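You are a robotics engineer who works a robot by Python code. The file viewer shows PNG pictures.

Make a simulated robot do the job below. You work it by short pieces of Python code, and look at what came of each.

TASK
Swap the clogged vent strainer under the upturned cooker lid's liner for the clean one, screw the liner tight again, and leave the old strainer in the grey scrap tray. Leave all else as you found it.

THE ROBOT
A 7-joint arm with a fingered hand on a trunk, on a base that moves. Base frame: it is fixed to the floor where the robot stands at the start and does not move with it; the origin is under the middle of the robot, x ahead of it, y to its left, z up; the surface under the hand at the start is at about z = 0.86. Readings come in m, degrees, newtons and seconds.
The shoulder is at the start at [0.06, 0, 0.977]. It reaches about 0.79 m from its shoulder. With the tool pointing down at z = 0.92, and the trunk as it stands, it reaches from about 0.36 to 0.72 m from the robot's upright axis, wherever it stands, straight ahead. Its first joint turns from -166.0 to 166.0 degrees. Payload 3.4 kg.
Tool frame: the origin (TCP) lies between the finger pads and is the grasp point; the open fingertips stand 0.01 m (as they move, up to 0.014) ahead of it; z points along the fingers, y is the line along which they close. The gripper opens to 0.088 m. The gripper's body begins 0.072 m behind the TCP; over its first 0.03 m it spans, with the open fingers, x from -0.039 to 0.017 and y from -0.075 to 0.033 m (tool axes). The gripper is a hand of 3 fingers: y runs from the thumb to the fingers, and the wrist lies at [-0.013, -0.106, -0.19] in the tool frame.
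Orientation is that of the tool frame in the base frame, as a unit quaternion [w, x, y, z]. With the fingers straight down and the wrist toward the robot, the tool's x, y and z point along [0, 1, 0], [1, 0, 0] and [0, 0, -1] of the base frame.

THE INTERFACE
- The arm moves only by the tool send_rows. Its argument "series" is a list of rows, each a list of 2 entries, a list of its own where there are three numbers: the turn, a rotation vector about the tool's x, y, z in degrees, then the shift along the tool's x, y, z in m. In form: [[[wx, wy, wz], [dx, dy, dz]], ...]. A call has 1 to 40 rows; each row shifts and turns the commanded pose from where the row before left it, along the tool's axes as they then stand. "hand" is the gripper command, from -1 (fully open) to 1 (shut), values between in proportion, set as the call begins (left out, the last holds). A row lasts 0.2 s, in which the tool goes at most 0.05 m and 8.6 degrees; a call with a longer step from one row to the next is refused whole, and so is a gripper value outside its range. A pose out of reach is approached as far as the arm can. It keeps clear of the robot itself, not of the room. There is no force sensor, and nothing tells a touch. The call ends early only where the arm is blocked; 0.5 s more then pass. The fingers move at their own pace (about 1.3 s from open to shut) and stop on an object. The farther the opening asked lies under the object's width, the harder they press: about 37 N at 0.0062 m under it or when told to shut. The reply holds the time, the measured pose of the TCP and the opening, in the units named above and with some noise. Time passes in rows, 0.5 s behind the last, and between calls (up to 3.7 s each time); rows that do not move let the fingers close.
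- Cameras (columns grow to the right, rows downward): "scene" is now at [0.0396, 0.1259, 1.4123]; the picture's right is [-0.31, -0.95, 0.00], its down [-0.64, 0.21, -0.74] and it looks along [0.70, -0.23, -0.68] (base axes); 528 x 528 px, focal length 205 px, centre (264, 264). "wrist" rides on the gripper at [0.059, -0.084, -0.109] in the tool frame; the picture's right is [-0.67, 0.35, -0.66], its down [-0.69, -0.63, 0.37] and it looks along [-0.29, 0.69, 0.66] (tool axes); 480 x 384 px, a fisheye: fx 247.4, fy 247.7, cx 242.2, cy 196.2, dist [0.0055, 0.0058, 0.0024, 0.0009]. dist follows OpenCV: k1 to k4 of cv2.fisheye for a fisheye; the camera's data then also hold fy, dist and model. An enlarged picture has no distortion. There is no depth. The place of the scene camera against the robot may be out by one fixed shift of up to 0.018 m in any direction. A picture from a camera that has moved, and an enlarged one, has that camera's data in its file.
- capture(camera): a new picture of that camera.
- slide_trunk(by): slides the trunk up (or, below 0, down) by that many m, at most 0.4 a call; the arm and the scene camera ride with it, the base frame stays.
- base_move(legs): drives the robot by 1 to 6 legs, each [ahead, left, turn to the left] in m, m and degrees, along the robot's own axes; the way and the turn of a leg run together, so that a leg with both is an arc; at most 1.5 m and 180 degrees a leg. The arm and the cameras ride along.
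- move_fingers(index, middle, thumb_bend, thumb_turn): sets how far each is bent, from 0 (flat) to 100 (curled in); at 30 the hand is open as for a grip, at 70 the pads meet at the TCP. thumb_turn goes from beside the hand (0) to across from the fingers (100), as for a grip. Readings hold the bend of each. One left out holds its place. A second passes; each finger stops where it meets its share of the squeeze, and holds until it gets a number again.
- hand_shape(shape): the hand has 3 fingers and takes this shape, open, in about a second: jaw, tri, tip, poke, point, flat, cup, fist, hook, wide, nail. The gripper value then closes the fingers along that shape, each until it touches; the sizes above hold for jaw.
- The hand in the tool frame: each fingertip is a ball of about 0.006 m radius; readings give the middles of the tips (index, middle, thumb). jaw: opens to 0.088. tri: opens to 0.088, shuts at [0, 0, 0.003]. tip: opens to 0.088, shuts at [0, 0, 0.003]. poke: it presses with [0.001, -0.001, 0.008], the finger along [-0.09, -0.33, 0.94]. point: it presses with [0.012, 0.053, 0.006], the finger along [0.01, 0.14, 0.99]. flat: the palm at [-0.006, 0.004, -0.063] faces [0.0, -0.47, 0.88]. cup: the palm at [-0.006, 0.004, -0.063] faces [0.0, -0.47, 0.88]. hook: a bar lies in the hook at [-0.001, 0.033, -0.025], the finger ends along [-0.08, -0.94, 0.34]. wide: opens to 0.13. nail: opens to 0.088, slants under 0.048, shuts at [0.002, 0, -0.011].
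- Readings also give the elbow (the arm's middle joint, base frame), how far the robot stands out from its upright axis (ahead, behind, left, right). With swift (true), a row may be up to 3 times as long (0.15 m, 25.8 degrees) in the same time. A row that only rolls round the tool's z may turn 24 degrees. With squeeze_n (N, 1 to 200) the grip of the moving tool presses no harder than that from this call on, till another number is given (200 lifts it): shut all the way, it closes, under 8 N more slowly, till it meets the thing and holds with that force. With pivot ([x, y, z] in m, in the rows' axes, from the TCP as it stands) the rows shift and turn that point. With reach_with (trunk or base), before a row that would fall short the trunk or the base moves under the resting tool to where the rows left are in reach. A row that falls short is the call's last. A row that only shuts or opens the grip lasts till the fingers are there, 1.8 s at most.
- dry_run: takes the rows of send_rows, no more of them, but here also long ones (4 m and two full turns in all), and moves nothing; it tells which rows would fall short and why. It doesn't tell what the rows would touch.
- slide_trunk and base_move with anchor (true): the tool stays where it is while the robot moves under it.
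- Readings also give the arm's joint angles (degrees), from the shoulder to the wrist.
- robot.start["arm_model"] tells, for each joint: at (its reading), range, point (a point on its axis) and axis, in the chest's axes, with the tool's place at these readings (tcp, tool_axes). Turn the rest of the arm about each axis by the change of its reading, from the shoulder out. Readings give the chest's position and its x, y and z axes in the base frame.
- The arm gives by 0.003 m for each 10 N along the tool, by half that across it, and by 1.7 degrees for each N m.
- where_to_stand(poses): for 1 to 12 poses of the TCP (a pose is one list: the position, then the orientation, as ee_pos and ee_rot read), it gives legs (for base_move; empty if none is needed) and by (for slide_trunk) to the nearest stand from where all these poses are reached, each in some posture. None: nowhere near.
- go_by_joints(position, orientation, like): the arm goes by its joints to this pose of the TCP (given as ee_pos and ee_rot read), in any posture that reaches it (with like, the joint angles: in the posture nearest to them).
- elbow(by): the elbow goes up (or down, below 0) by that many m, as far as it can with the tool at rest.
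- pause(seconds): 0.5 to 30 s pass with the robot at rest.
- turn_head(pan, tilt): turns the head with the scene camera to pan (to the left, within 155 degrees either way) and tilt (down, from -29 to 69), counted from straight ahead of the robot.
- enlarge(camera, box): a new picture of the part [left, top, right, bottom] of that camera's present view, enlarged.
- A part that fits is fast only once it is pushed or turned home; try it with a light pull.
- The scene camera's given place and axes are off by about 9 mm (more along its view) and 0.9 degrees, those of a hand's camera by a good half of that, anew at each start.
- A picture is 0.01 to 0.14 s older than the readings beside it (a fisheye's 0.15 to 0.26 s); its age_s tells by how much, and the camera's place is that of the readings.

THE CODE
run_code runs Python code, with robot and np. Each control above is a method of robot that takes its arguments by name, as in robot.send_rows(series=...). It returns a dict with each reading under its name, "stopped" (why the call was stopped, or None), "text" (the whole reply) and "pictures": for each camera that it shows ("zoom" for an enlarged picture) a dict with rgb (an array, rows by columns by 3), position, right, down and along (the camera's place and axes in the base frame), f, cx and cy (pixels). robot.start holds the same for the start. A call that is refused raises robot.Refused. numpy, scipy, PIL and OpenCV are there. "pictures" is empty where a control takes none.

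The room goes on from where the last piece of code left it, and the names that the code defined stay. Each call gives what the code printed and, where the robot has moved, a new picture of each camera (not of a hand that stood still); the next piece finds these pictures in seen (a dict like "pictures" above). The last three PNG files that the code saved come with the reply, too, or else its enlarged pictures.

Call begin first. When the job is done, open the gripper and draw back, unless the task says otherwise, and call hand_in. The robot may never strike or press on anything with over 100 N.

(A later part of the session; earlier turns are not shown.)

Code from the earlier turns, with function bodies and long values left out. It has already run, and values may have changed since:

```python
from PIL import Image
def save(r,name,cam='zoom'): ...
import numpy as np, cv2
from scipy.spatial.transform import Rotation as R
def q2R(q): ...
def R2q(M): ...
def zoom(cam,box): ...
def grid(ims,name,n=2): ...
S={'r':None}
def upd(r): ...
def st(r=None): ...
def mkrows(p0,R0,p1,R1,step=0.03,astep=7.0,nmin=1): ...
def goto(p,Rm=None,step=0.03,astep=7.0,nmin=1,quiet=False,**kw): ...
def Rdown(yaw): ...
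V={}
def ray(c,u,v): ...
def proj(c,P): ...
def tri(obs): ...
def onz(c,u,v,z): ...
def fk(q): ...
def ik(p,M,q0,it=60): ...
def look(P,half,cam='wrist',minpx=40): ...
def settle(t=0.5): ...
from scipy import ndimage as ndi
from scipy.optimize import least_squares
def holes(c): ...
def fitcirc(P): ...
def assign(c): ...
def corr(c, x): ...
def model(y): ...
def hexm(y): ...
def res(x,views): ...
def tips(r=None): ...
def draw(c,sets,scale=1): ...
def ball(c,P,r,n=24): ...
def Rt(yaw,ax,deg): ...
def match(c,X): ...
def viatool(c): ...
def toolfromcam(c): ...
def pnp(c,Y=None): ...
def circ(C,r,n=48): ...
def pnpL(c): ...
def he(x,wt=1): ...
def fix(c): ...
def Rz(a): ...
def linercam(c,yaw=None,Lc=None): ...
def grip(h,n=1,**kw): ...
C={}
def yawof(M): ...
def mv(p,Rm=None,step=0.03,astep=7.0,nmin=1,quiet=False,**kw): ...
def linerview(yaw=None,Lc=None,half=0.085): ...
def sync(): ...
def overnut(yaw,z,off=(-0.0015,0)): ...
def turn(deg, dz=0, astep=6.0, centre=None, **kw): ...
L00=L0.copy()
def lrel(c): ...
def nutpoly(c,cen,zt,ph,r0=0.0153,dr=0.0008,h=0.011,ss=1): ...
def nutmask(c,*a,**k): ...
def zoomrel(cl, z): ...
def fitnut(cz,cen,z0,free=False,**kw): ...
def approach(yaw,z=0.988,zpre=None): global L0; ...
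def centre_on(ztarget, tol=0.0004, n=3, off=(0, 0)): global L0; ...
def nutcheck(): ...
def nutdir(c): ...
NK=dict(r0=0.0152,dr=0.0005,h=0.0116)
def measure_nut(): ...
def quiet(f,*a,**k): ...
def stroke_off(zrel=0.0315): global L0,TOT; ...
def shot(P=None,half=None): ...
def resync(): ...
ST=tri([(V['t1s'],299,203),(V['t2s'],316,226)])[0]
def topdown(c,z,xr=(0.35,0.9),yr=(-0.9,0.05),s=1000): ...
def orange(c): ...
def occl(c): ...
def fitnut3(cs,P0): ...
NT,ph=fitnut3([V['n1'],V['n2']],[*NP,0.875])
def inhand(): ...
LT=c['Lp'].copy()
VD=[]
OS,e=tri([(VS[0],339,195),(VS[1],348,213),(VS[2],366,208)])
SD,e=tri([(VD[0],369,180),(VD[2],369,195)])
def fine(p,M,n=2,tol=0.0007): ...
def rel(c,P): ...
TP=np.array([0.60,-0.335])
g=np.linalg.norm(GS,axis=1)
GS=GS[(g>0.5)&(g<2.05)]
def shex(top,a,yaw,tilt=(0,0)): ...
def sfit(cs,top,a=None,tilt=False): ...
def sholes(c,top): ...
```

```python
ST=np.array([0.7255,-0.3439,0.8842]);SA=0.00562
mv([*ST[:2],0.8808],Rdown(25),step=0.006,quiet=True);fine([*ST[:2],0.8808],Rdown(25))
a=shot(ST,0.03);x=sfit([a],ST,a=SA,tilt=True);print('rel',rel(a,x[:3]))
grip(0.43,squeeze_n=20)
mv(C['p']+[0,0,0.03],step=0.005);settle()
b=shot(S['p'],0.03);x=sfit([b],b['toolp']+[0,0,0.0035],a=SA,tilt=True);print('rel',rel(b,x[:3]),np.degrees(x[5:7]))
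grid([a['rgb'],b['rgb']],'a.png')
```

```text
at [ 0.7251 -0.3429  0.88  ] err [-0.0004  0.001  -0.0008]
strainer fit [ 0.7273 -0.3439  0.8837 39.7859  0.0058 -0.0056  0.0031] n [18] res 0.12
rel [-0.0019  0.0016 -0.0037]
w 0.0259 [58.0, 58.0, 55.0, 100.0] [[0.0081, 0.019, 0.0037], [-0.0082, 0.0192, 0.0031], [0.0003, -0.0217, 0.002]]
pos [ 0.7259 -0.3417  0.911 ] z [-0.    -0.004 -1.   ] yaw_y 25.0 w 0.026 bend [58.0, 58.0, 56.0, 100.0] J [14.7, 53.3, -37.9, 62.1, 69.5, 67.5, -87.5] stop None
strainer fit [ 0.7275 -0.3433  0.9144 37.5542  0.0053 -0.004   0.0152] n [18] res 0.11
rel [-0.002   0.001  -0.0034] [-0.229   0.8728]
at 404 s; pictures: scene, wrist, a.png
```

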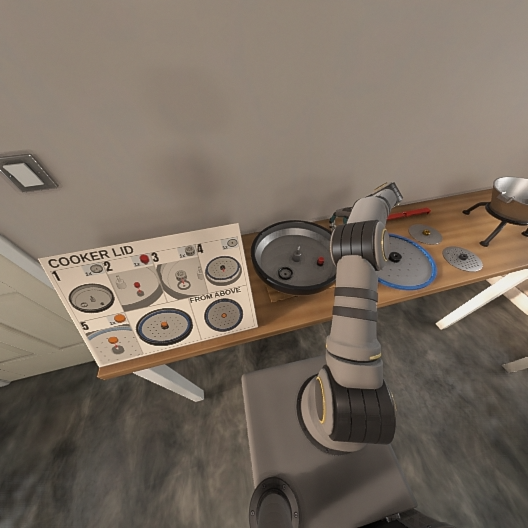

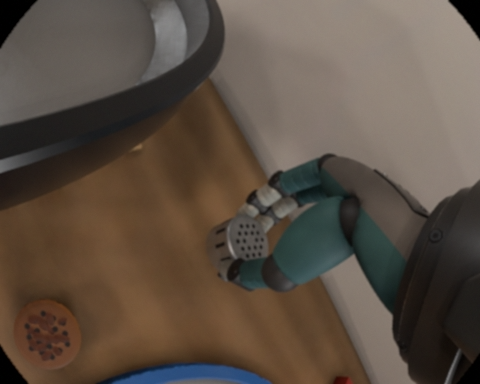

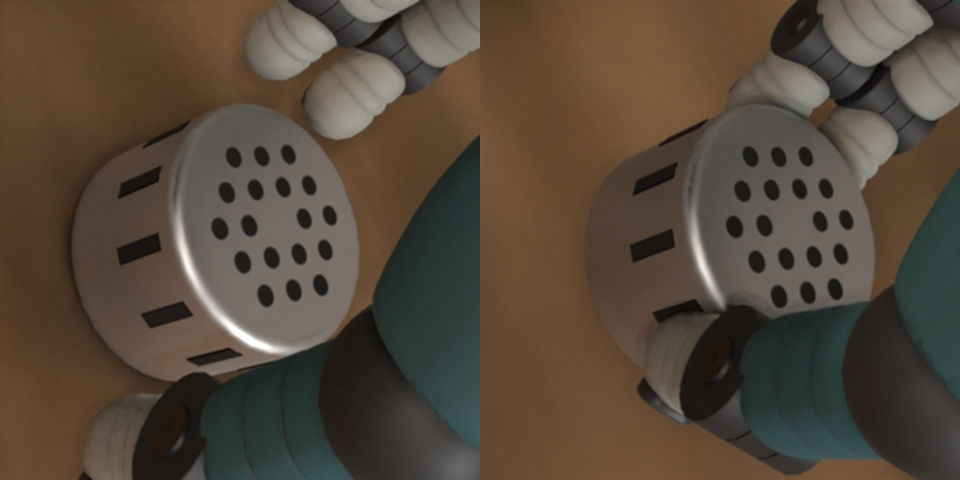

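```python
SA=0.0056
mv([*ST[:2],1.03],Rdown(25),step=0.02,quiet=True)
RC=OS-[0,0,0.024]
def darkdot(c,P,rad=0.008):
    g=c['rgb'].astype(np.float32).mean(2);m0=np.zeros(g.shape,np.uint8);cv2.fillPoly(m0,[np.round(proj(c,circ(P,rad))).astype(np.int32)],1)
    v=g[m0>0];th=(np.percentile(v,2)+np.percentile(v,80))/2;L,n=ndi.label((g<th)&(m0>0));k=np.argmax(np.bincount(L.ravel())[1:])+1
    cy,cx=ndi.center_of_mass(L==k);return cx+.5,cy+.5
RG=[]
for yaw in (95,10,45):
    mv([*OS[:2],1.015],Rdown(yaw),step=0.025,quiet=True);settle();resync();RG.append(shot(RC,0.03))
mv([*OS[:2],0.99],Rdown(45),step=0.01,quiet=True);settle();resync();RG.append(shot(RC,0.03))
RC,e=tri([(c,*darkdot(c,RC)) for c in RG+[V['ring1']]]);print(RC,e)
grid([draw(c,[(proj(c,circ(RC,0.0222)),'yellow'),(proj(c,circ(RC+[0,0,0.007],0.019)),'red'),(darkdot(c,RC),'lime')]) for c in RG],'a.png')
```

```text
[ 0.5582 -0.0894  0.925 ] [0.0005, 0.0008, 0.0005, 0.0005, 0.0013]
at 418 s; pictures: scene, wrist, a.png
```

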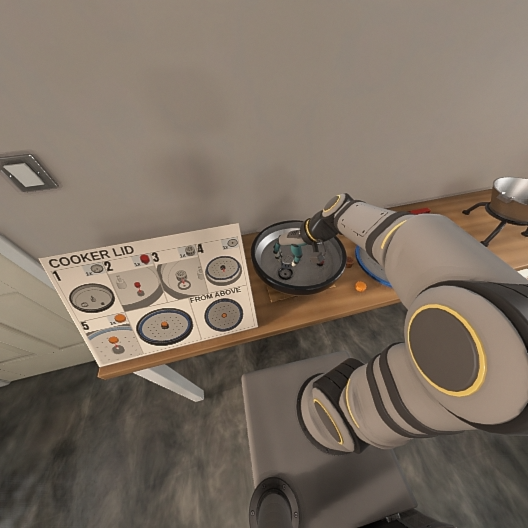

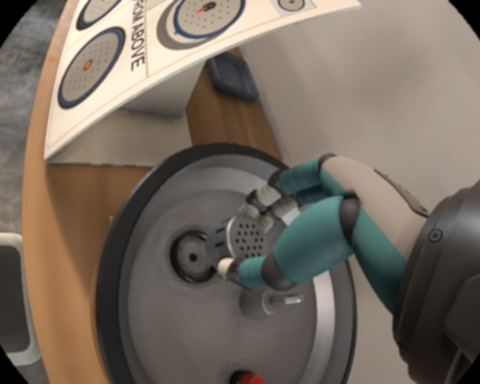

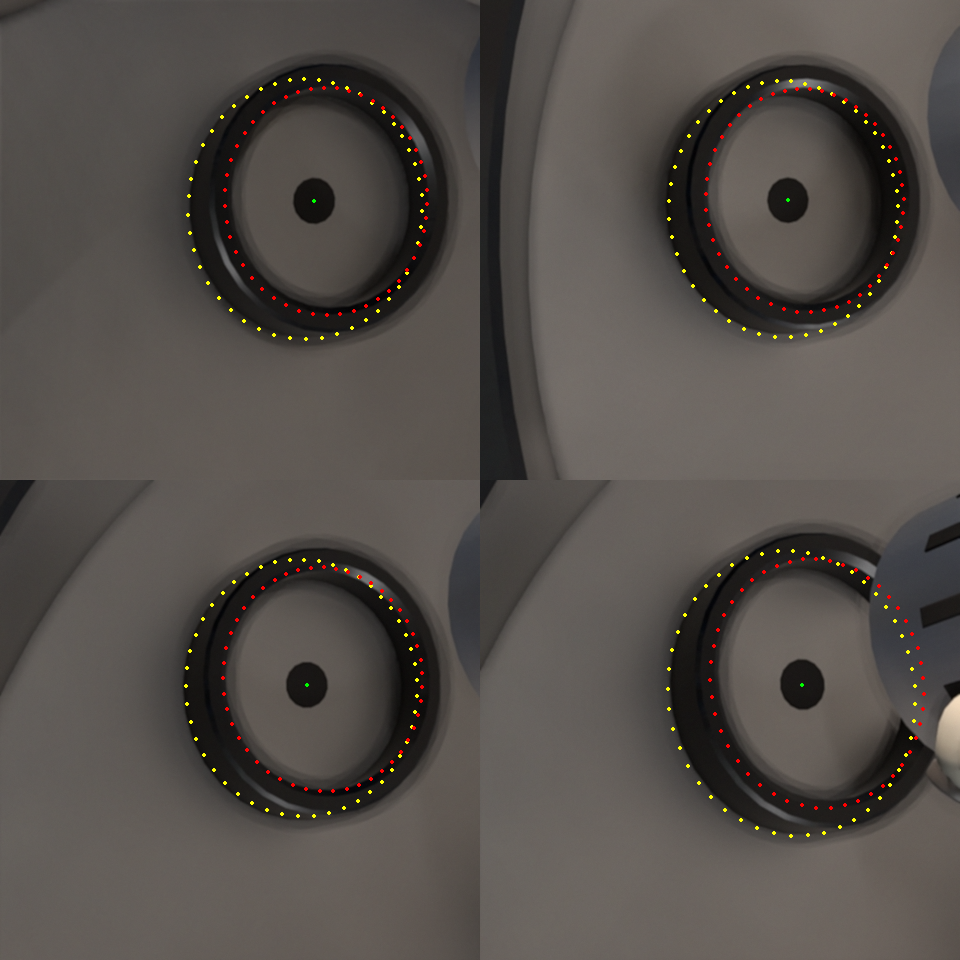

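```python
RC=np.array([0.5583,-0.0895,0.9255])
def sheld():
    b=shot(S['p']-[0,0,0.005],0.035);x=sfit([b],b['toolp']+[0,0,0.0037],a=SA,tilt=True);M=R.from_rotvec([x[5],x[6],0]).as_matrix()
    bot=x[:3]-M[:,2]*0.024;print('top',x[:3],'bottom',bot,'rel',rel(b,x[:3]),'tilt',np.degrees(x[5:7]));return b,x[:3],bot
b,top,bot=sheld();off=bot-b['toolp']
tgt=np.r_[RC[:2],0.9375]-off
mv(tgt,Rdown(45),step=0.008,quiet=True);fine(tgt,Rdown(45),tol=0.0005)
b,top,bot=sheld()
grid([draw(b,[(proj(b,circ(RC,0.0222)),'yellow'),(proj(b,circ(bot,0.018)),'red')]),look(RC+[0,0,0.01],0.05,'scene',minpx=22)['rgb']],'a.png')
```

```text
strainer fit [ 0.5597 -0.0907  0.9949 56.214   0.0058  0.0041  0.0106] n [18] res 0.12
top [ 0.5597 -0.0907  0.9949] bottom [ 0.5595 -0.0906  0.9709] rel [-0.0014  0.0003 -0.0037] tilt [0.2325 0.6046]
at [ 0.5569 -0.0892  0.9581] err [-0.0004 -0.0004  0.0003]
strainer fit [ 0.5584 -0.0901  0.9617 -3.3456  0.0047  0.0042  0.0113] n [18] res 0.12
top [ 0.5584 -0.0901  0.9617] bottom [ 0.5582 -0.09    0.9377] rel [-0.0017  0.0004 -0.0037] tilt [0.2391 0.6494]
at 422 s; pictures: scene, wrist, a.png
```

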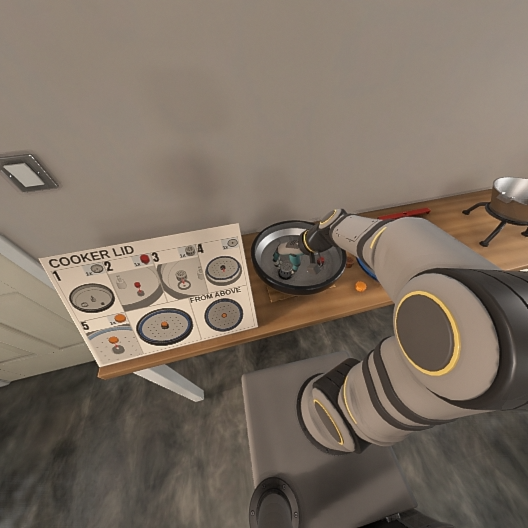

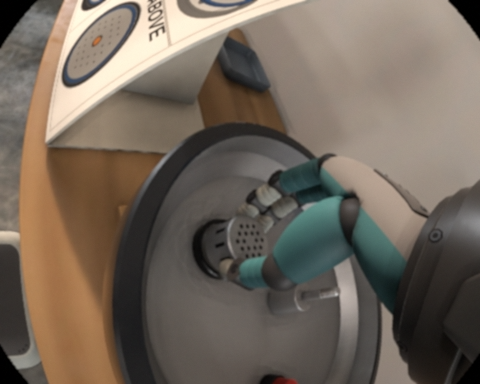

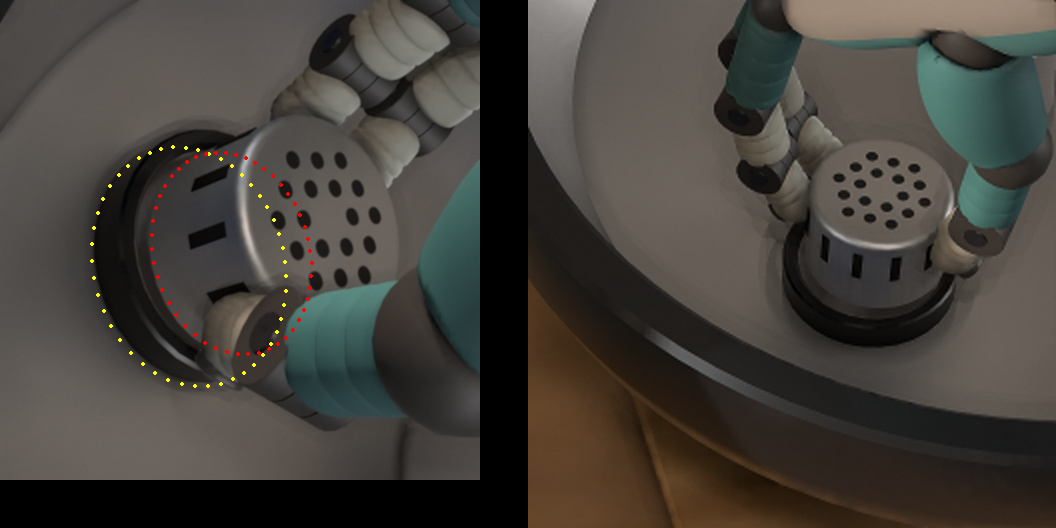

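```python
mv(C['p']+[0.0002,0.0003,-0.009],step=0.002)
b1,top,bot=sheld()
mv(C['p']+[0,0,-0.0055],step=0.0015)
b2,top,bot=sheld()
grid([draw(b,[(proj(b,circ(RC,0.0222)),'yellow')]) for b in (b1,b2)]+[look(RC+[0,0,0.01],0.05,'scene',minpx=22)['rgb']],'a.png',3)
```

```text
pos [ 0.5586 -0.0881  0.951 ] z [ 0.002 -0.001 -1.   ] yaw_y 44.7 w 0.0271 bend [59.0, 58.0, 56.0, 100.0] J [-18.2, -4.5, -31.7, 128.5, 44.2, 43.2, -88.2] stop None
strainer fit [ 0.5607 -0.0893  0.9547 56.5644  0.0064  0.0407  0.0556] n [18] res 0.14
top [ 0.5607 -0.0893  0.9547] bottom [ 0.5594 -0.0883  0.9307] rel [-0.0026  0.0007 -0.004 ] tilt [2.3294 3.1883]
pos [ 0.5589 -0.0881  0.9448] z [ 0.  0. -1.] yaw_y 44.7 w 0.0266 bend [59.0, 59.0, 56.0, 100.0] J [-18.3, -3.7, -31.8, 128.9, 45.5, 42.7, -89.8] stop None
strainer fit [ 0.56   -0.0884  0.9486 55.1457  0.0051 -0.006   0.0034] n [18] res 0.12
top [ 0.56   -0.0884  0.9486] bottom [ 0.5599 -0.0886  0.9246] rel [-0.0012  0.0006 -0.0039] tilt [-0.3414  0.1944]
at 425 s; pictures: scene, wrist, a.png
```

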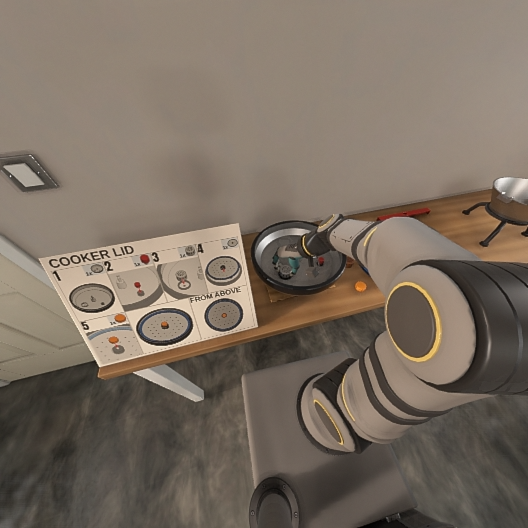

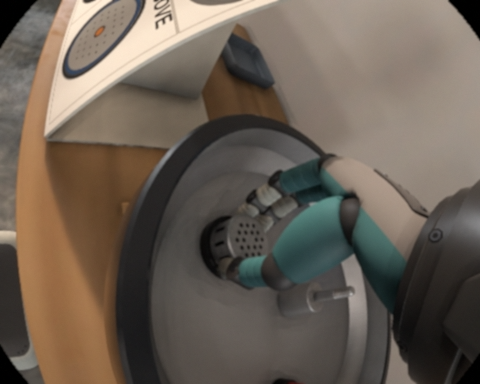

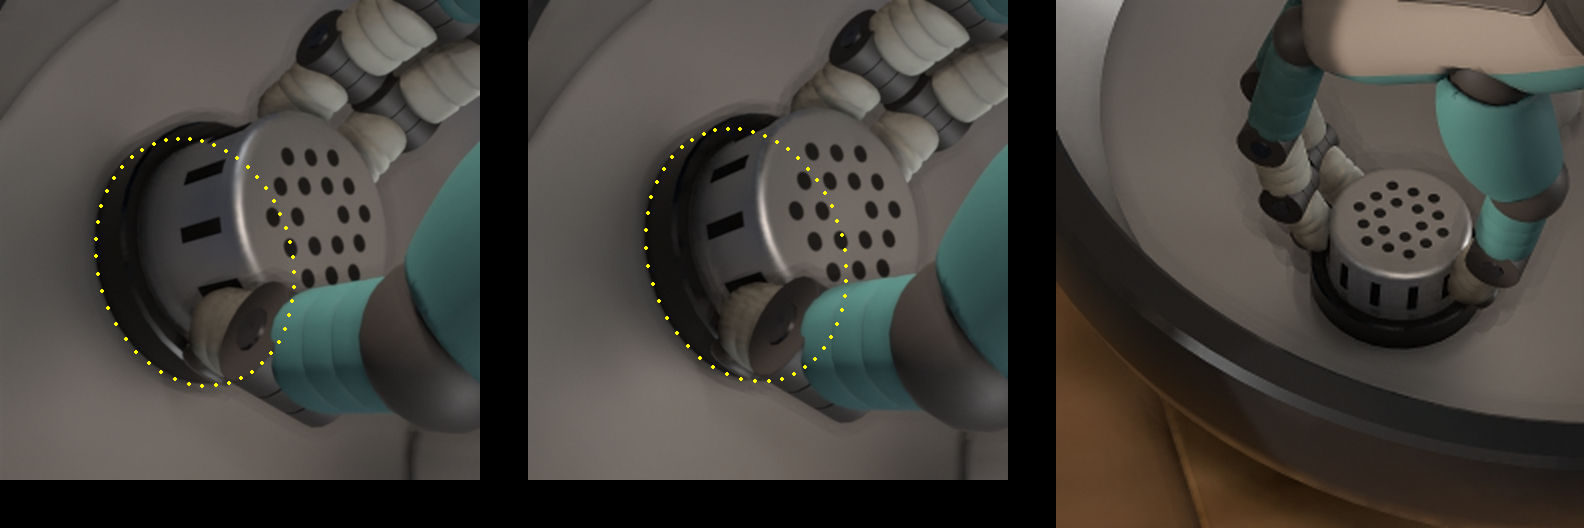

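```python
mv(C['p']+[0,0,-0.0015],step=0.001);b2,top,bot=sheld()
grip(0.15);grip(-0.3);resync()
mv(C['p']+[0,0,0.03],step=0.006,quiet=True)
mv([*RC[:2],1.02],Rdown(45),step=0.015,quiet=True)
VS2=[];VD2=[]
for p,yaw in [([0.555,-0.11,1.02],90),([0.56,-0.115,1.02],0),([0.61,-0.141,1.035],20),([0.61,-0.141,1.035],100)]:
    mv(p,Rdown(yaw),quiet=True);settle();resync();VS2.append(shot(OS-[0,0,0.01],0.03));VD2.append(shot(SD-[0,0,0.02],0.03))
x=sfit(VS2[:3],OS,a=SA,tilt=True);print(np.degrees(x[5:]))
grid([c['rgb'] for c in VS2[:2]]+[draw(c,[(proj(c,circ(SD-[0,0,0.001],0.004,24)),'red'),(proj(c,circ(SD-[0,0,0.032],0.012)),'lime')]) for c in VD2],'a.png',3)
```

```text
pos [ 0.5581 -0.0884  0.944 ] z [ 0.005  0.002 -1.   ] yaw_y 44.7 w 0.0272 bend [58.0, 59.0, 56.0, 100.0] J [-18.2, -3.6, -31.9, 129.1, 45.9, 42.7, -90.2] stop None
strainer fit [ 0.5592 -0.0882  0.9489 -4.5961  0.0048 -0.0043 -0.0016] n [18] res 0.10
top [ 0.5592 -0.0882  0.9489] bottom [ 0.5592 -0.0883  0.9249] rel [-0.0014  0.0006 -0.0047] tilt [-0.2438 -0.0909]
w 0.0382 [53.0, 51.0, 52.0, 100.0] [[0.0076, 0.0235, 0.0027], [-0.0076, 0.0267, 0.0051], [0.0004, -0.0264, 0.003]]
w 0.0575 [44.0, 44.0, 44.0, 99.0] [[0.0067, 0.0352, 0.0039], [-0.0066, 0.0336, 0.0032], [0.0007, -0.0344, 0.0032]]
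strainer fit [ 0.557  -0.0893  0.9511 -4.7218  0.0059 -0.0139  0.0223] n [18, 18, 18] res 1.08
[-0.7944  1.2761]
at 443 s; pictures: scene, wrist, a.png
```

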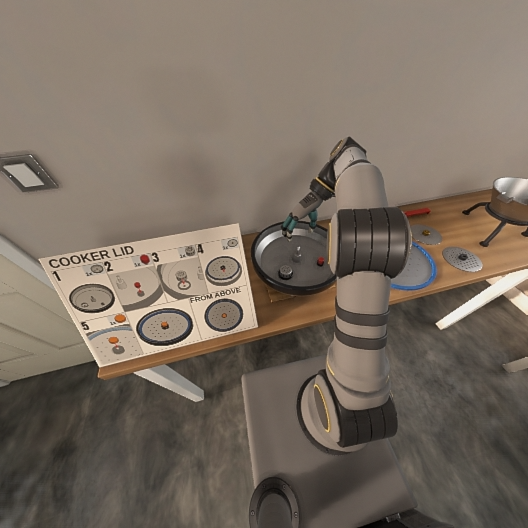

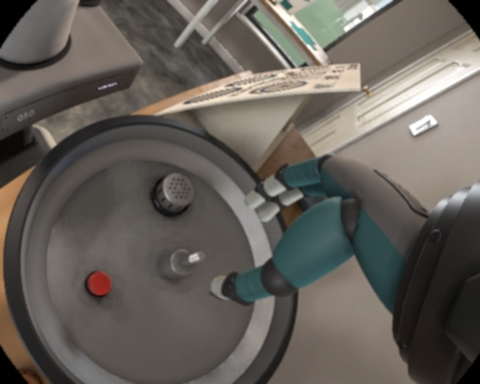

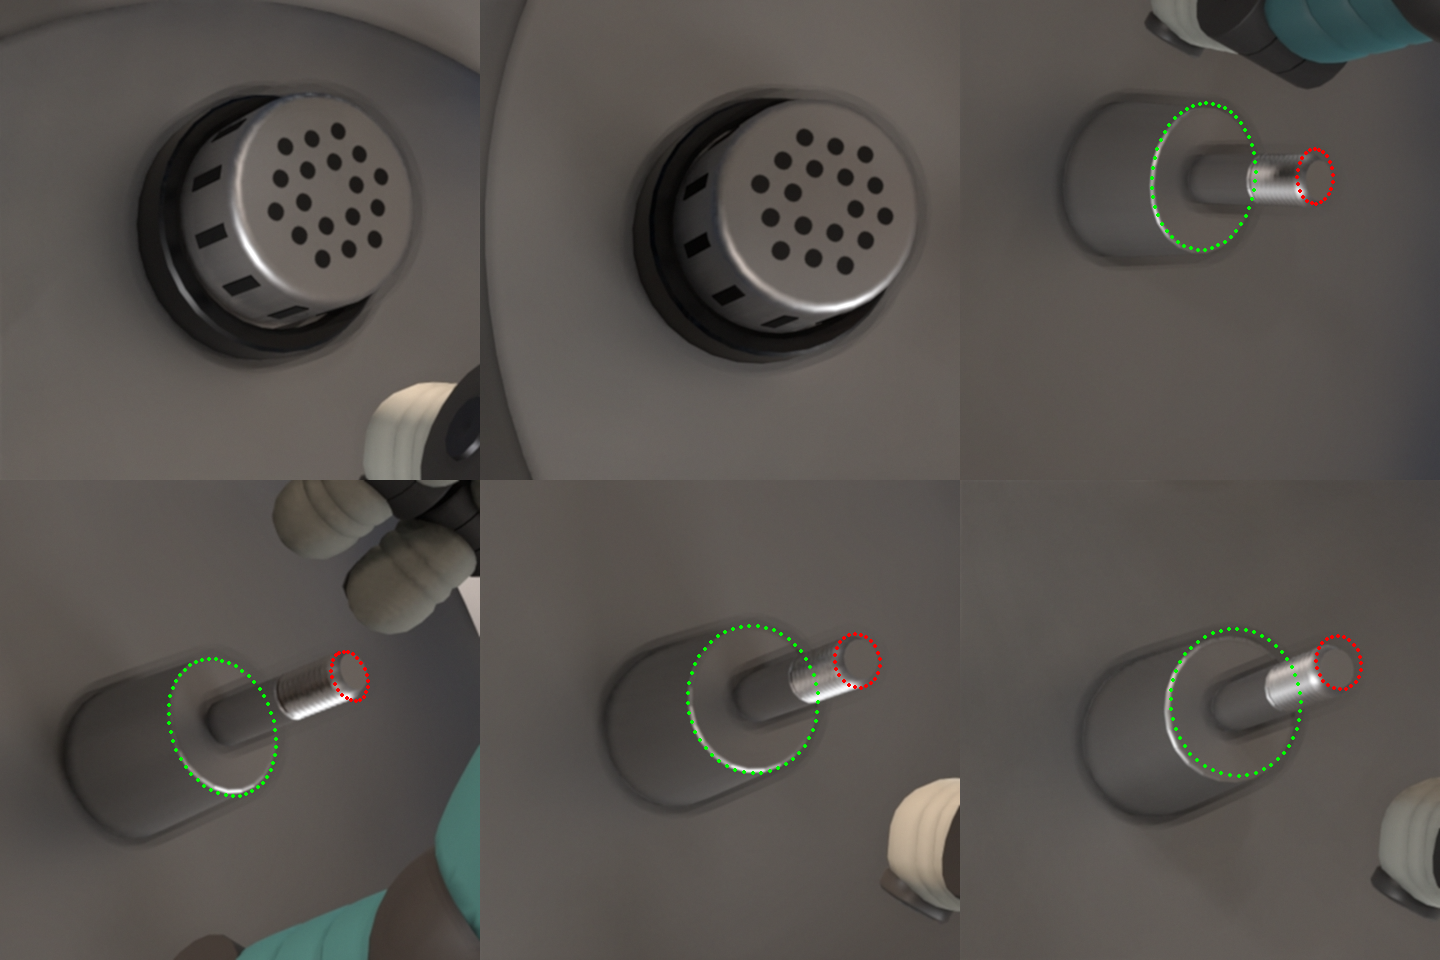

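```python
SD,e=tri([(VD[0],369,180),(VD[2],369,195),(VD2[0],358,178),(VD2[1],351,194),(VD2[2],380,179),(VD2[3],374,184)]);print(SD,e)
mv([0.60,-0.2,1.05],Rdown(40),quiet=True,hand=-0.45)
mv([*LT[:2],1.03],Rdown(0),quiet=True);resync()
mv([*LT[:2],0.91],Rdown(0),step=0.02,quiet=True);resync()
L0=LT.copy();LYAW=16.5
c=centre_on(0.025,n=2)
c=centre_on(0.0122,n=3,tol=0.0007)
HELD={'t':lrel(c),'dyaw':16.5}
grip(0.36,squeeze_n=25)
c=inhand()
mv(C['p']+[0,0,0.02],step=0.003)
c=inhand()
Image.fromarray(c['rgb']).save('a.png')
```

```text
[ 0.6098 -0.1416  0.9856] [0.0004, 0.0004, 0.0001, 0.0003, 0.0002, 0.001]
liner: n 24 centre [ 0.5842 -0.5088  0.8642] yaw 16.5 normal [0.0018 0.0014 1.    ]
   rel [0.0015 0.0009 0.0471] tilt [-0.0029  0.0031]
liner: n 23 centre [ 0.5839 -0.5084  0.8656] yaw 16.5 normal [0.0007 0.0002 0.9999]
   rel [ 0.0001 -0.0014  0.024 ] tilt [-0.0037  0.0028]
liner: n 23 centre [ 0.5839 -0.5084  0.8656] yaw 16.5 normal [0.0008 0.0002 0.9999]
   rel [ 0.0001 -0.0014  0.024 ] tilt [-0.0038  0.0028]
liner: n 22 centre [ 0.5838 -0.5077  0.8635] yaw 16.5 normal [0.0004 0.0011 1.    ]
   rel [ 0.0003 -0.0003  0.0141] tilt [-0.0027  0.0031]
liner: n 23 centre [ 0.5837 -0.5079  0.8656] yaw 16.5 normal [0.0013 0.0015 1.    ]
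   rel [0.0006 0.0002 0.0096] tilt [-0.0032  0.0032]
w 0.0304 [57.0, 57.0, 55.0, 100.0] [[0.007, 0.02, 0.0031], [-0.0081, 0.0212, 0.0031], [-0.0003, -0.0241, 0.0021]]
liner: n 23 centre [ 0.5823 -0.5077  0.8655] yaw 16.7 normal [ 0.0011 -0.0003  1.    ]
   in hand [-0.0006 -0.0006  0.0094] tilt deg [-0.22  0.19] w 0.0304
pos [ 0.583  -0.5059  0.8953] z [ 0.001 -0.001 -1.   ] yaw_y 0.2 w 0.0292 bend [57.0, 57.0, 55.0, 100.0] J [34.2, 48.9, -37.4, 73.3, 70.6, 62.0, -91.5] stop None
liner: n 22 centre [ 0.5822 -0.5071  0.8856] yaw 17.9 normal [ 0.0062 -0.0004  0.9999]
   in hand [-0.0009 -0.0006  0.0098] tilt deg [-0.32  0.46] w 0.0292
at 458 s; pictures: scene, wrist, a.png
```

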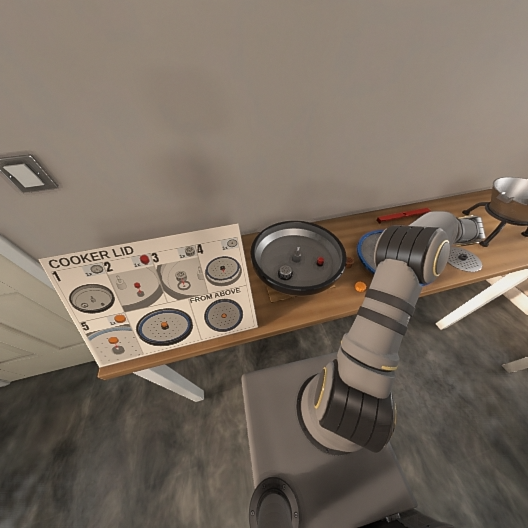

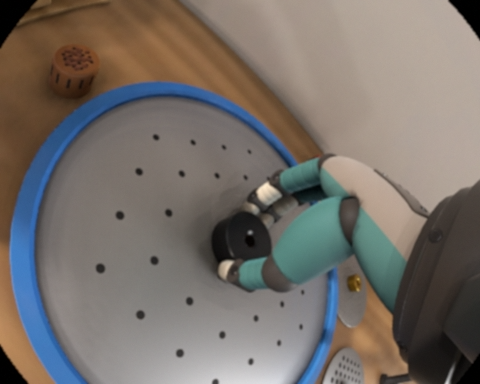

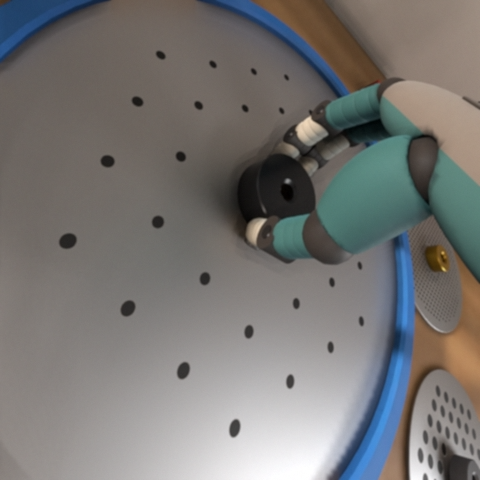

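```python
resync();HELD['dyaw']=17.7
mv([*LT[:2],1.035],Rdown(0),step=0.012,quiet=True)
mv([*SD[:2],1.035],Rdown(14),step=0.012,astep=3,quiet=True);settle(1);resync()
c=inhand()
mv([*SD[:2],1.008]-(C['R']@HELD['t'])*[1,1,0],Rdown(14),step=0.005,quiet=True);settle(1)
for i in range(3):
    resync();c=inhand();e=np.r_[SD[:2],0.996]-c['Lp'];print('err',e)
    if np.abs(e[:2]).max()<0.0005: break
    mv(C['p']+e*[1,1,0],step=0.002,quiet=True)
grid([c['rgb'],look(L00,0.17,'scene')['rgb']],'a.png')
```

```text
liner: n 23 centre [ 0.608  -0.1464  1.0247] yaw 33.0 normal [-0.0022  0.0242  0.9998]
   in hand [-0.0022 -0.0016  0.0109] tilt deg [1.16 0.21] w 0.0295
liner: n 23 centre [ 0.6101 -0.1401  0.9964] yaw 32.9 normal [-0.0024  0.0217  0.9997]
   in hand [-0.0022 -0.0016  0.011 ] tilt deg [1.16 0.2 ] w 0.0293
err [-0.0003 -0.0015 -0.0004]
liner: n 23 centre [ 0.6098 -0.1407  0.9975] yaw 33.1 normal [-0.0035  0.0211  0.9997]
   in hand [-0.0022 -0.0016  0.0109] tilt deg [1.12 0.19] w 0.0293
err [ 0.     -0.0009 -0.0015]
liner: n 23 centre [ 0.6101 -0.1429  0.9972] yaw 33.0 normal [-0.0026  0.0217  0.9997]
   in hand [-0.0022 -0.0016  0.011 ] tilt deg [1.17 0.2 ] w 0.0293
err [-0.0003  0.0013 -0.0012]
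at 474 s; pictures: scene, wrist, a.png
```

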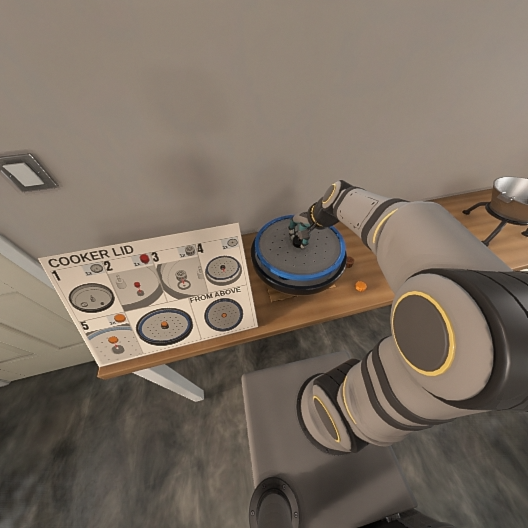

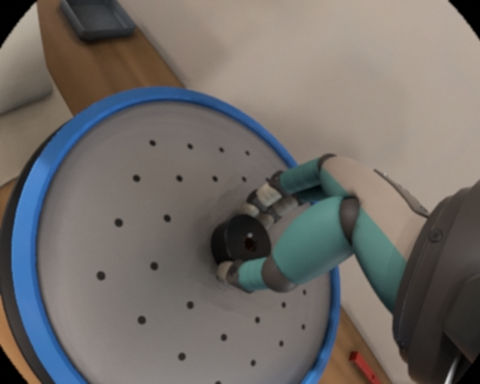

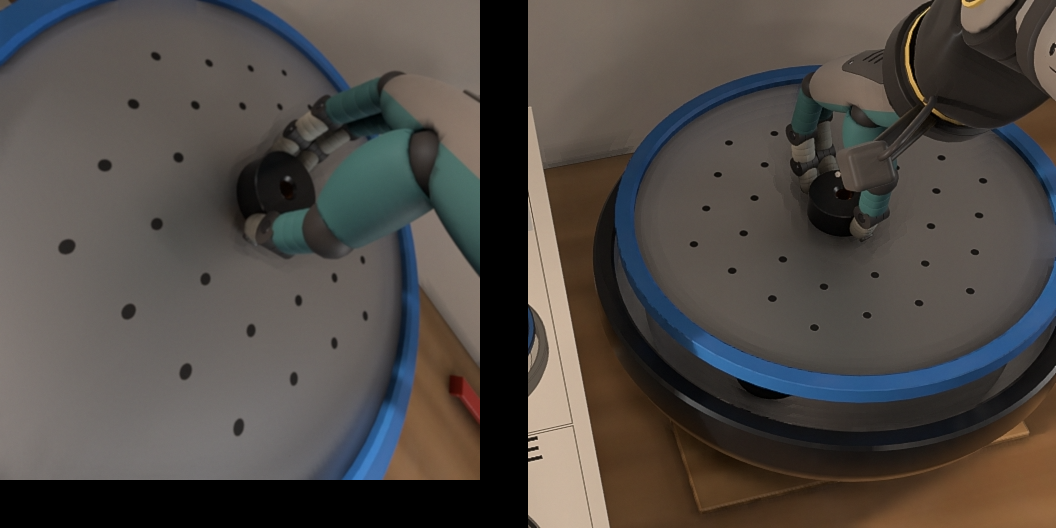

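```python
c=inhand()
mv(C['p']+[0,0,-0.008],step=0.002);c=inhand()
mv(C['p']+[0,0,-0.008],step=0.002);c=inhand()
grid([look(S['p'],0.04)['rgb'],look(L00,0.17,'scene')['rgb']],'a.png')
```

```text
liner: n 22 centre [ 0.6097 -0.1415  0.9975] yaw 33.0 normal [-0.0016  0.0212  0.9998]
   in hand [-0.0022 -0.0016  0.011 ] tilt deg [1.18 0.2 ] w 0.0293
pos [ 0.6108 -0.1392  1.0004] z [ 0.004 -0.001 -1.   ] yaw_y 14.0 w 0.0293 bend [57.0, 57.0, 54.0, 100.0] J [-13.5, -5.0, -26.8, 118.8, 25.2, 34.7, -44.7] stop None
liner: n 23 centre [ 0.6095 -0.1417  0.9891] yaw 34.7 normal [0.0047 0.016  0.9999]
   in hand [-0.0027 -0.0015  0.011 ] tilt deg [0.77 0.45] w 0.0293
pos [ 0.6103 -0.1396  0.9914] z [ 0.004 -0.001 -1.   ] yaw_y 14.0 w 0.0301 bend [57.0, 57.0, 55.0, 100.0] J [-13.6, -4.2, -27.2, 119.8, 27.1, 33.4, -46.8] stop None
liner: n 22 centre [ 0.61   -0.1416  0.9809] yaw 33.0 normal [ 0.0101 -0.0117  0.9999]
   in hand [-0.0022 -0.0014  0.011 ] tilt deg [-0.96  0.39] w 0.0301
at 477 s; pictures: scene, wrist, a.png
```

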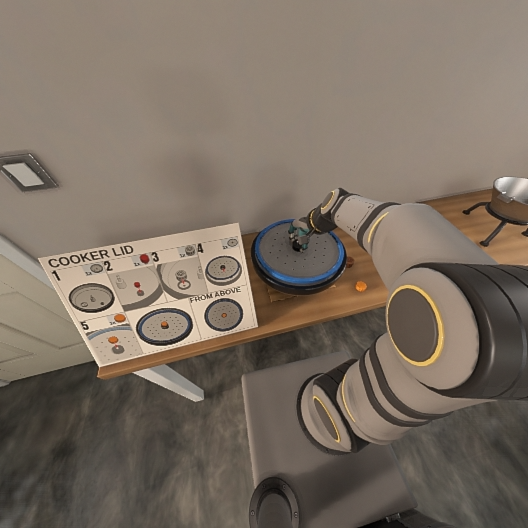

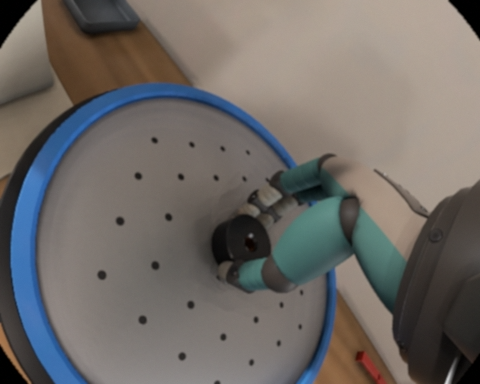

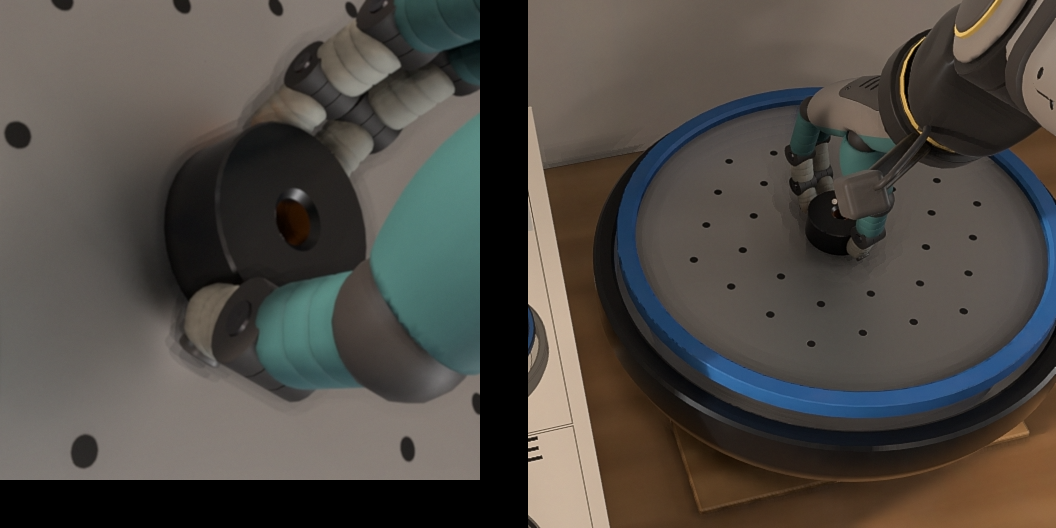

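```python
mv(C['p']+[0,0,-0.014],step=0.002);c=inhand();a=look(S['p'],0.04)
if c['Lp'][2]<0.969:
    mv(C['p']+[0,0,-0.009],step=0.002);c=inhand()
    mv(C['p']+[0,0,-0.004],step=0.001);c=inhand()
grid([a['rgb'],look(S['p'],0.04)['rgb'],look(L00,0.17,'scene')['rgb']],'a.png',3)
```

```text
pos [ 0.6088 -0.1391  0.978 ] z [ 0.004 -0.001 -1.   ] yaw_y 14.0 w 0.0295 bend [57.0, 56.0, 55.0, 100.0] J [-13.7, -3.1, -27.6, 121.3, 30.0, 31.4, -49.9] stop None
liner: n 22 centre [ 0.6094 -0.1414  0.9672] yaw 33.6 normal [-0.0038 -0.0114  0.9999]
   in hand [-0.0026 -0.0009  0.0114] tilt deg [-0.71 -0.23] w 0.0295
pos [ 0.6097 -0.1398  0.9705] z [ 0.004 -0.001 -1.   ] yaw_y 14.0 w 0.029 bend [57.0, 56.0, 55.0, 100.0] J [-13.8, -2.0, -27.9, 122.2, 32.5, 30.1, -52.5] stop None
liner: n 23 centre [ 0.6098 -0.1427  0.9592] yaw 33.5 normal [ 0.0029 -0.0006  1.    ]
   in hand [-0.0027 -0.0012  0.0111] tilt deg [-0.21  0.16] w 0.029
pos [ 0.6098 -0.1393  0.9654] z [ 0.004 -0.001 -1.   ] yaw_y 14.0 w 0.0298 bend [58.0, 57.0, 55.0, 100.0] J [-13.8, -1.9, -27.9, 122.6, 33.2, 29.6, -53.2] stop None
liner: n 23 centre [ 0.6098 -0.1426  0.9552] yaw 33.4 normal [0.0017 0.002  1.    ]
   in hand [-0.003  -0.0008  0.011 ] tilt deg [-0.05  0.15] w 0.0298
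at 483 s; pictures: scene, wrist, a.png
```

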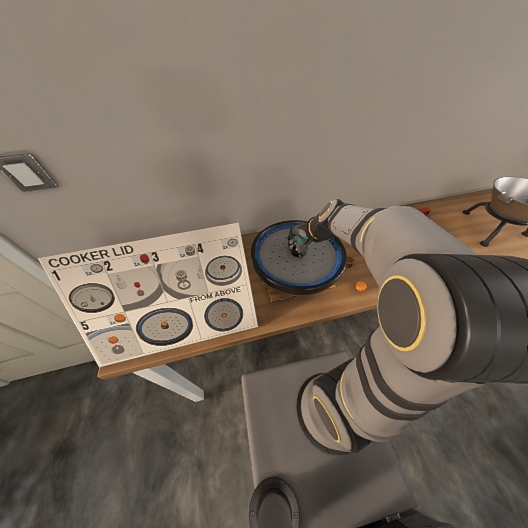

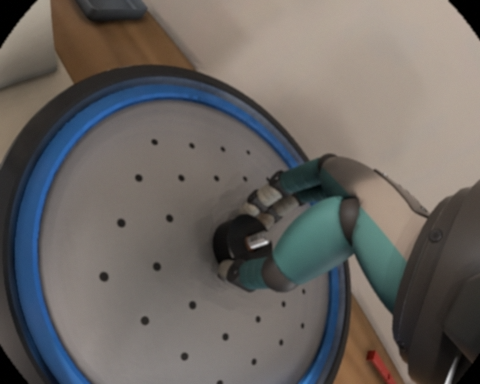

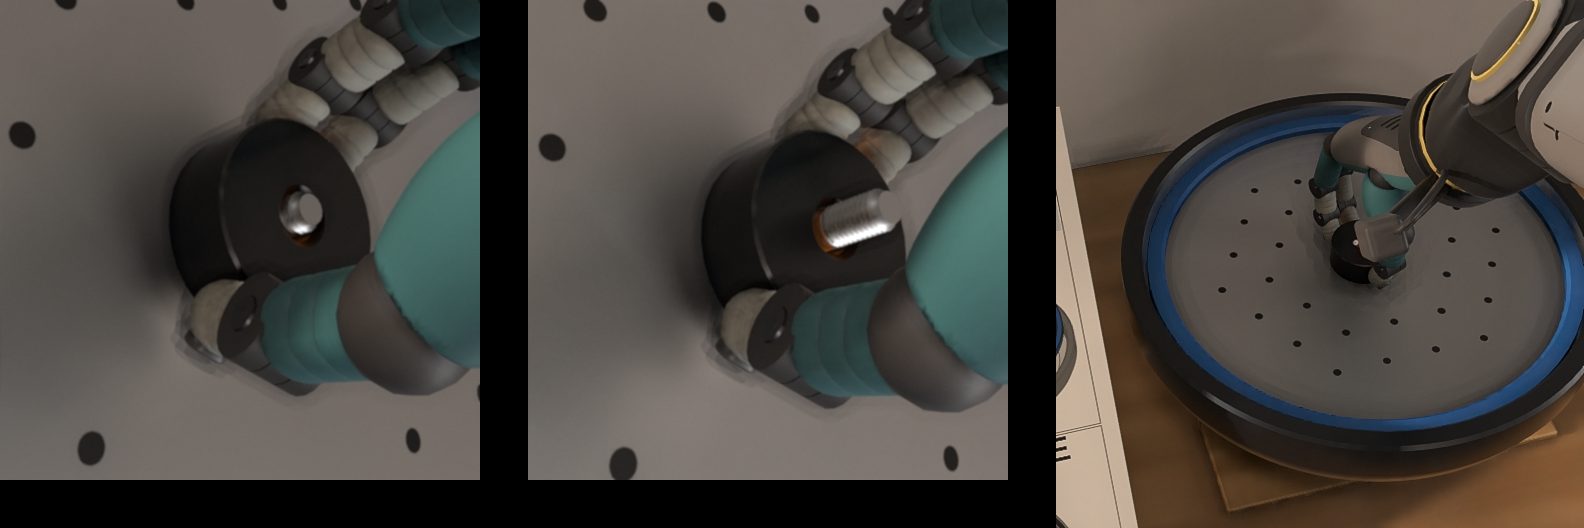

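```python
mv(C['p']+[0,0,-0.002],step=0.001);c=inhand()
grip(0.1);grip(-0.4);resync()
L0=c['Lp'].copy();LYAW=33.3
mv(C['p']+[0,0,0.05],step=0.008,quiet=True)
HB=[]
for yaw in (14,100):
    mv(*overnut(yaw,1.025,(0,0)),quiet=True);settle();resync();c=linerview()
    HB.append(zoomrel(linercam(c,yaw=33.3,Lc=L0),look(L0+[0,0,0.02],0.025)))
def ov(c,Lc): return draw(c,[(proj(c,circ(Lc+[0,0,0.031],0.0028,16)),'red'),(proj(c,circ(Lc+[0,0,0.016],0.02)),'cyan')],2)[100:800,150:850]
grid([ov(HB[0],L0),ov(HB[1],L0),ov(V['hub1'],V['hub1L'])],'a.png',3)
```

```text
pos [ 0.6095 -0.1394  0.9663] z [ 0.004 -0.001 -1.   ] yaw_y 13.8 w 0.0298 bend [58.0, 57.0, 55.0, 100.0] J [-13.8, -1.7, -27.9, 122.7, 33.7, 29.4, -53.7] stop None
liner: n 23 centre [ 0.6096 -0.1424  0.956 ] yaw 33.3 normal [0.0008 0.0029 1.    ]
   in hand [-0.0028 -0.0009  0.0102] tilt deg [-0.07  0.26] w 0.0298
w 0.0409 [53.0, 51.0, 50.0, 100.0] [[0.0071, 0.0249, 0.0041], [-0.0068, 0.027, 0.0024], [0.0003, -0.0303, 0.0016]]
w 0.0379 [52.0, 53.0, 56.0, 100.0] [[0.0072, 0.0246, 0.0034], [-0.0086, 0.0251, 0.0028], [0.0004, -0.0212, 0.0026]]
liner: n 26 centre [ 0.6106 -0.1415  0.9558] yaw 34.2 normal [ 0.0001 -0.0001  1.    ]
liner: n 26 centre [ 0.6097 -0.1415  0.9553] yaw 34.3 normal [0.0002 0.001  1.    ]
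at 494 s; pictures: scene, wrist
```

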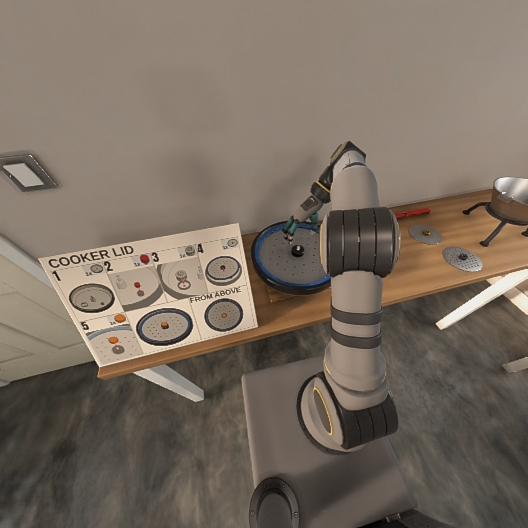

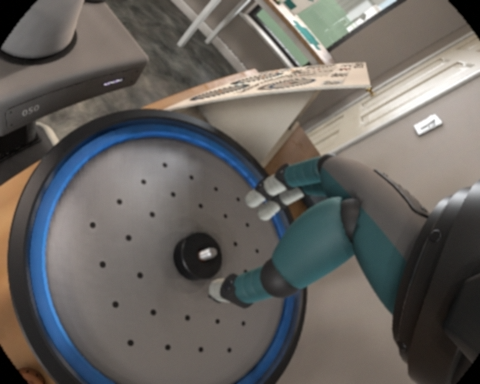

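View /workdir/runs/start0/a.png

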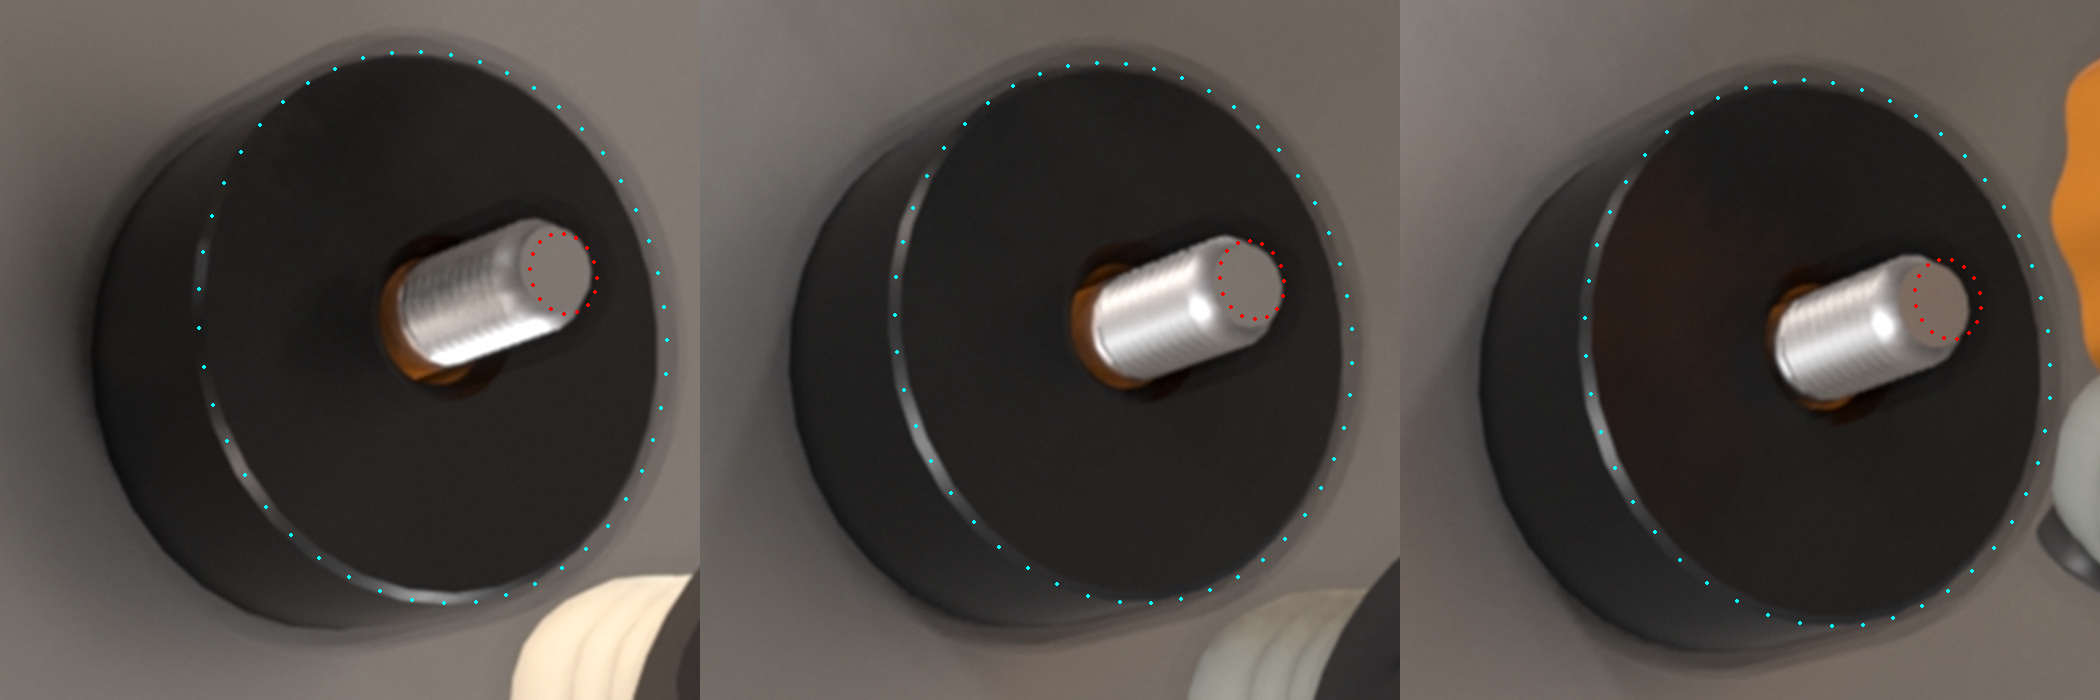

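```python
st()
grid([cv2.resize(i,None,fx=0.7,fy=0.7) for i in [ov(HB[0],L0),ov(HB[1],L0),ov(V['hub1'],V['hub1L'])]],'b.png',3)
```

```text
pos [ 0.6092 -0.1446  1.0249] z [-0.006 -0.003 -1.   ] yaw_y 100.1 w 0.0617 bend [42.0, 42.0, 42.0, 99.0] J [-2.0, 28.6, -29.4, 75.6, 43.0, 102.2, -126.6] stop None
at 494 s; pictures: b.png
```

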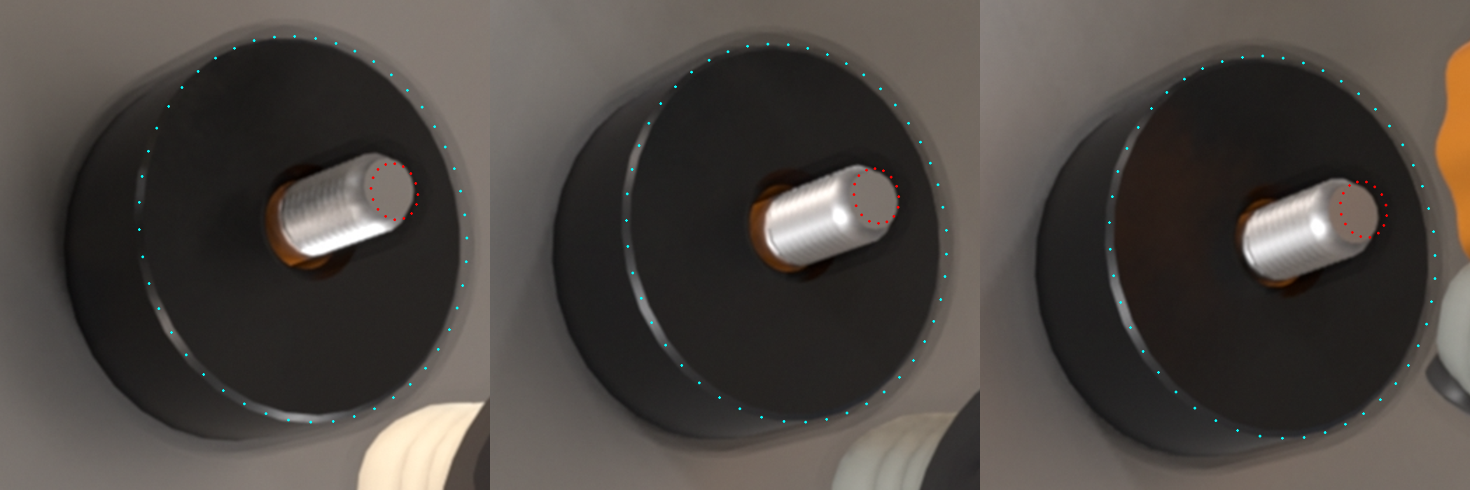

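```python
STUD=tri([(HB[0],(150+554)/2,(100+271)/2),(HB[1],(150+1247-700)/2,(100+286)/2)]);print(STUD[0]-L0,STUD[1])
STUDL=Rz(-33.3)@(STUD[0]-L0)
mv([0.56,-0.25,1.04],Rdown(30),quiet=True,hand=-0.25)
mv([*NT[:2],1.0],Rdown(5),quiet=True);resync()
mv([*NT[:2],0.90],Rdown(5),step=0.02,quiet=True);fine([*NT[:2],0.90],Rdown(5),n=1)
a=shot(NT-[0,0,0.005],0.028)
mv([*NT[:2],0.8755],Rdown(5),step=0.005,quiet=True);fine([*NT[:2],0.8755],Rdown(5))
b=shot(NT-[0,0,0.005],0.028)
P,ph=fitnut3([b],NT);print(rel(b,P))
P2,ph=fitnut3([a,b,V['n1'],V['n2']],NT);print(rel(b,P2))
grid([draw(c,[(A,'lime') for A in nutpoly(c,P2,P2[2],ph,**NK)]) for c in (a,b)],'a.png')
```

```text
[0.0004 0.0003 0.0296] [0.0, 0.0]
at [ 0.4963 -0.3271  0.9014] err [0.0011 0.0001 0.0014]
at [ 0.4946 -0.3269  0.8744] err [-0.0006  0.0003 -0.0011]
[ 492.6354 -325.5047  879.8068    1.2976] 927.9137254901962
[ 0.0015 -0.0018 -0.0054]
[ 495.425  -327.1535  877.5464    1.4242] 10130.807843137256
[-0.0004  0.0008 -0.0031]
at 505 s; pictures: scene, wrist, a.png
```

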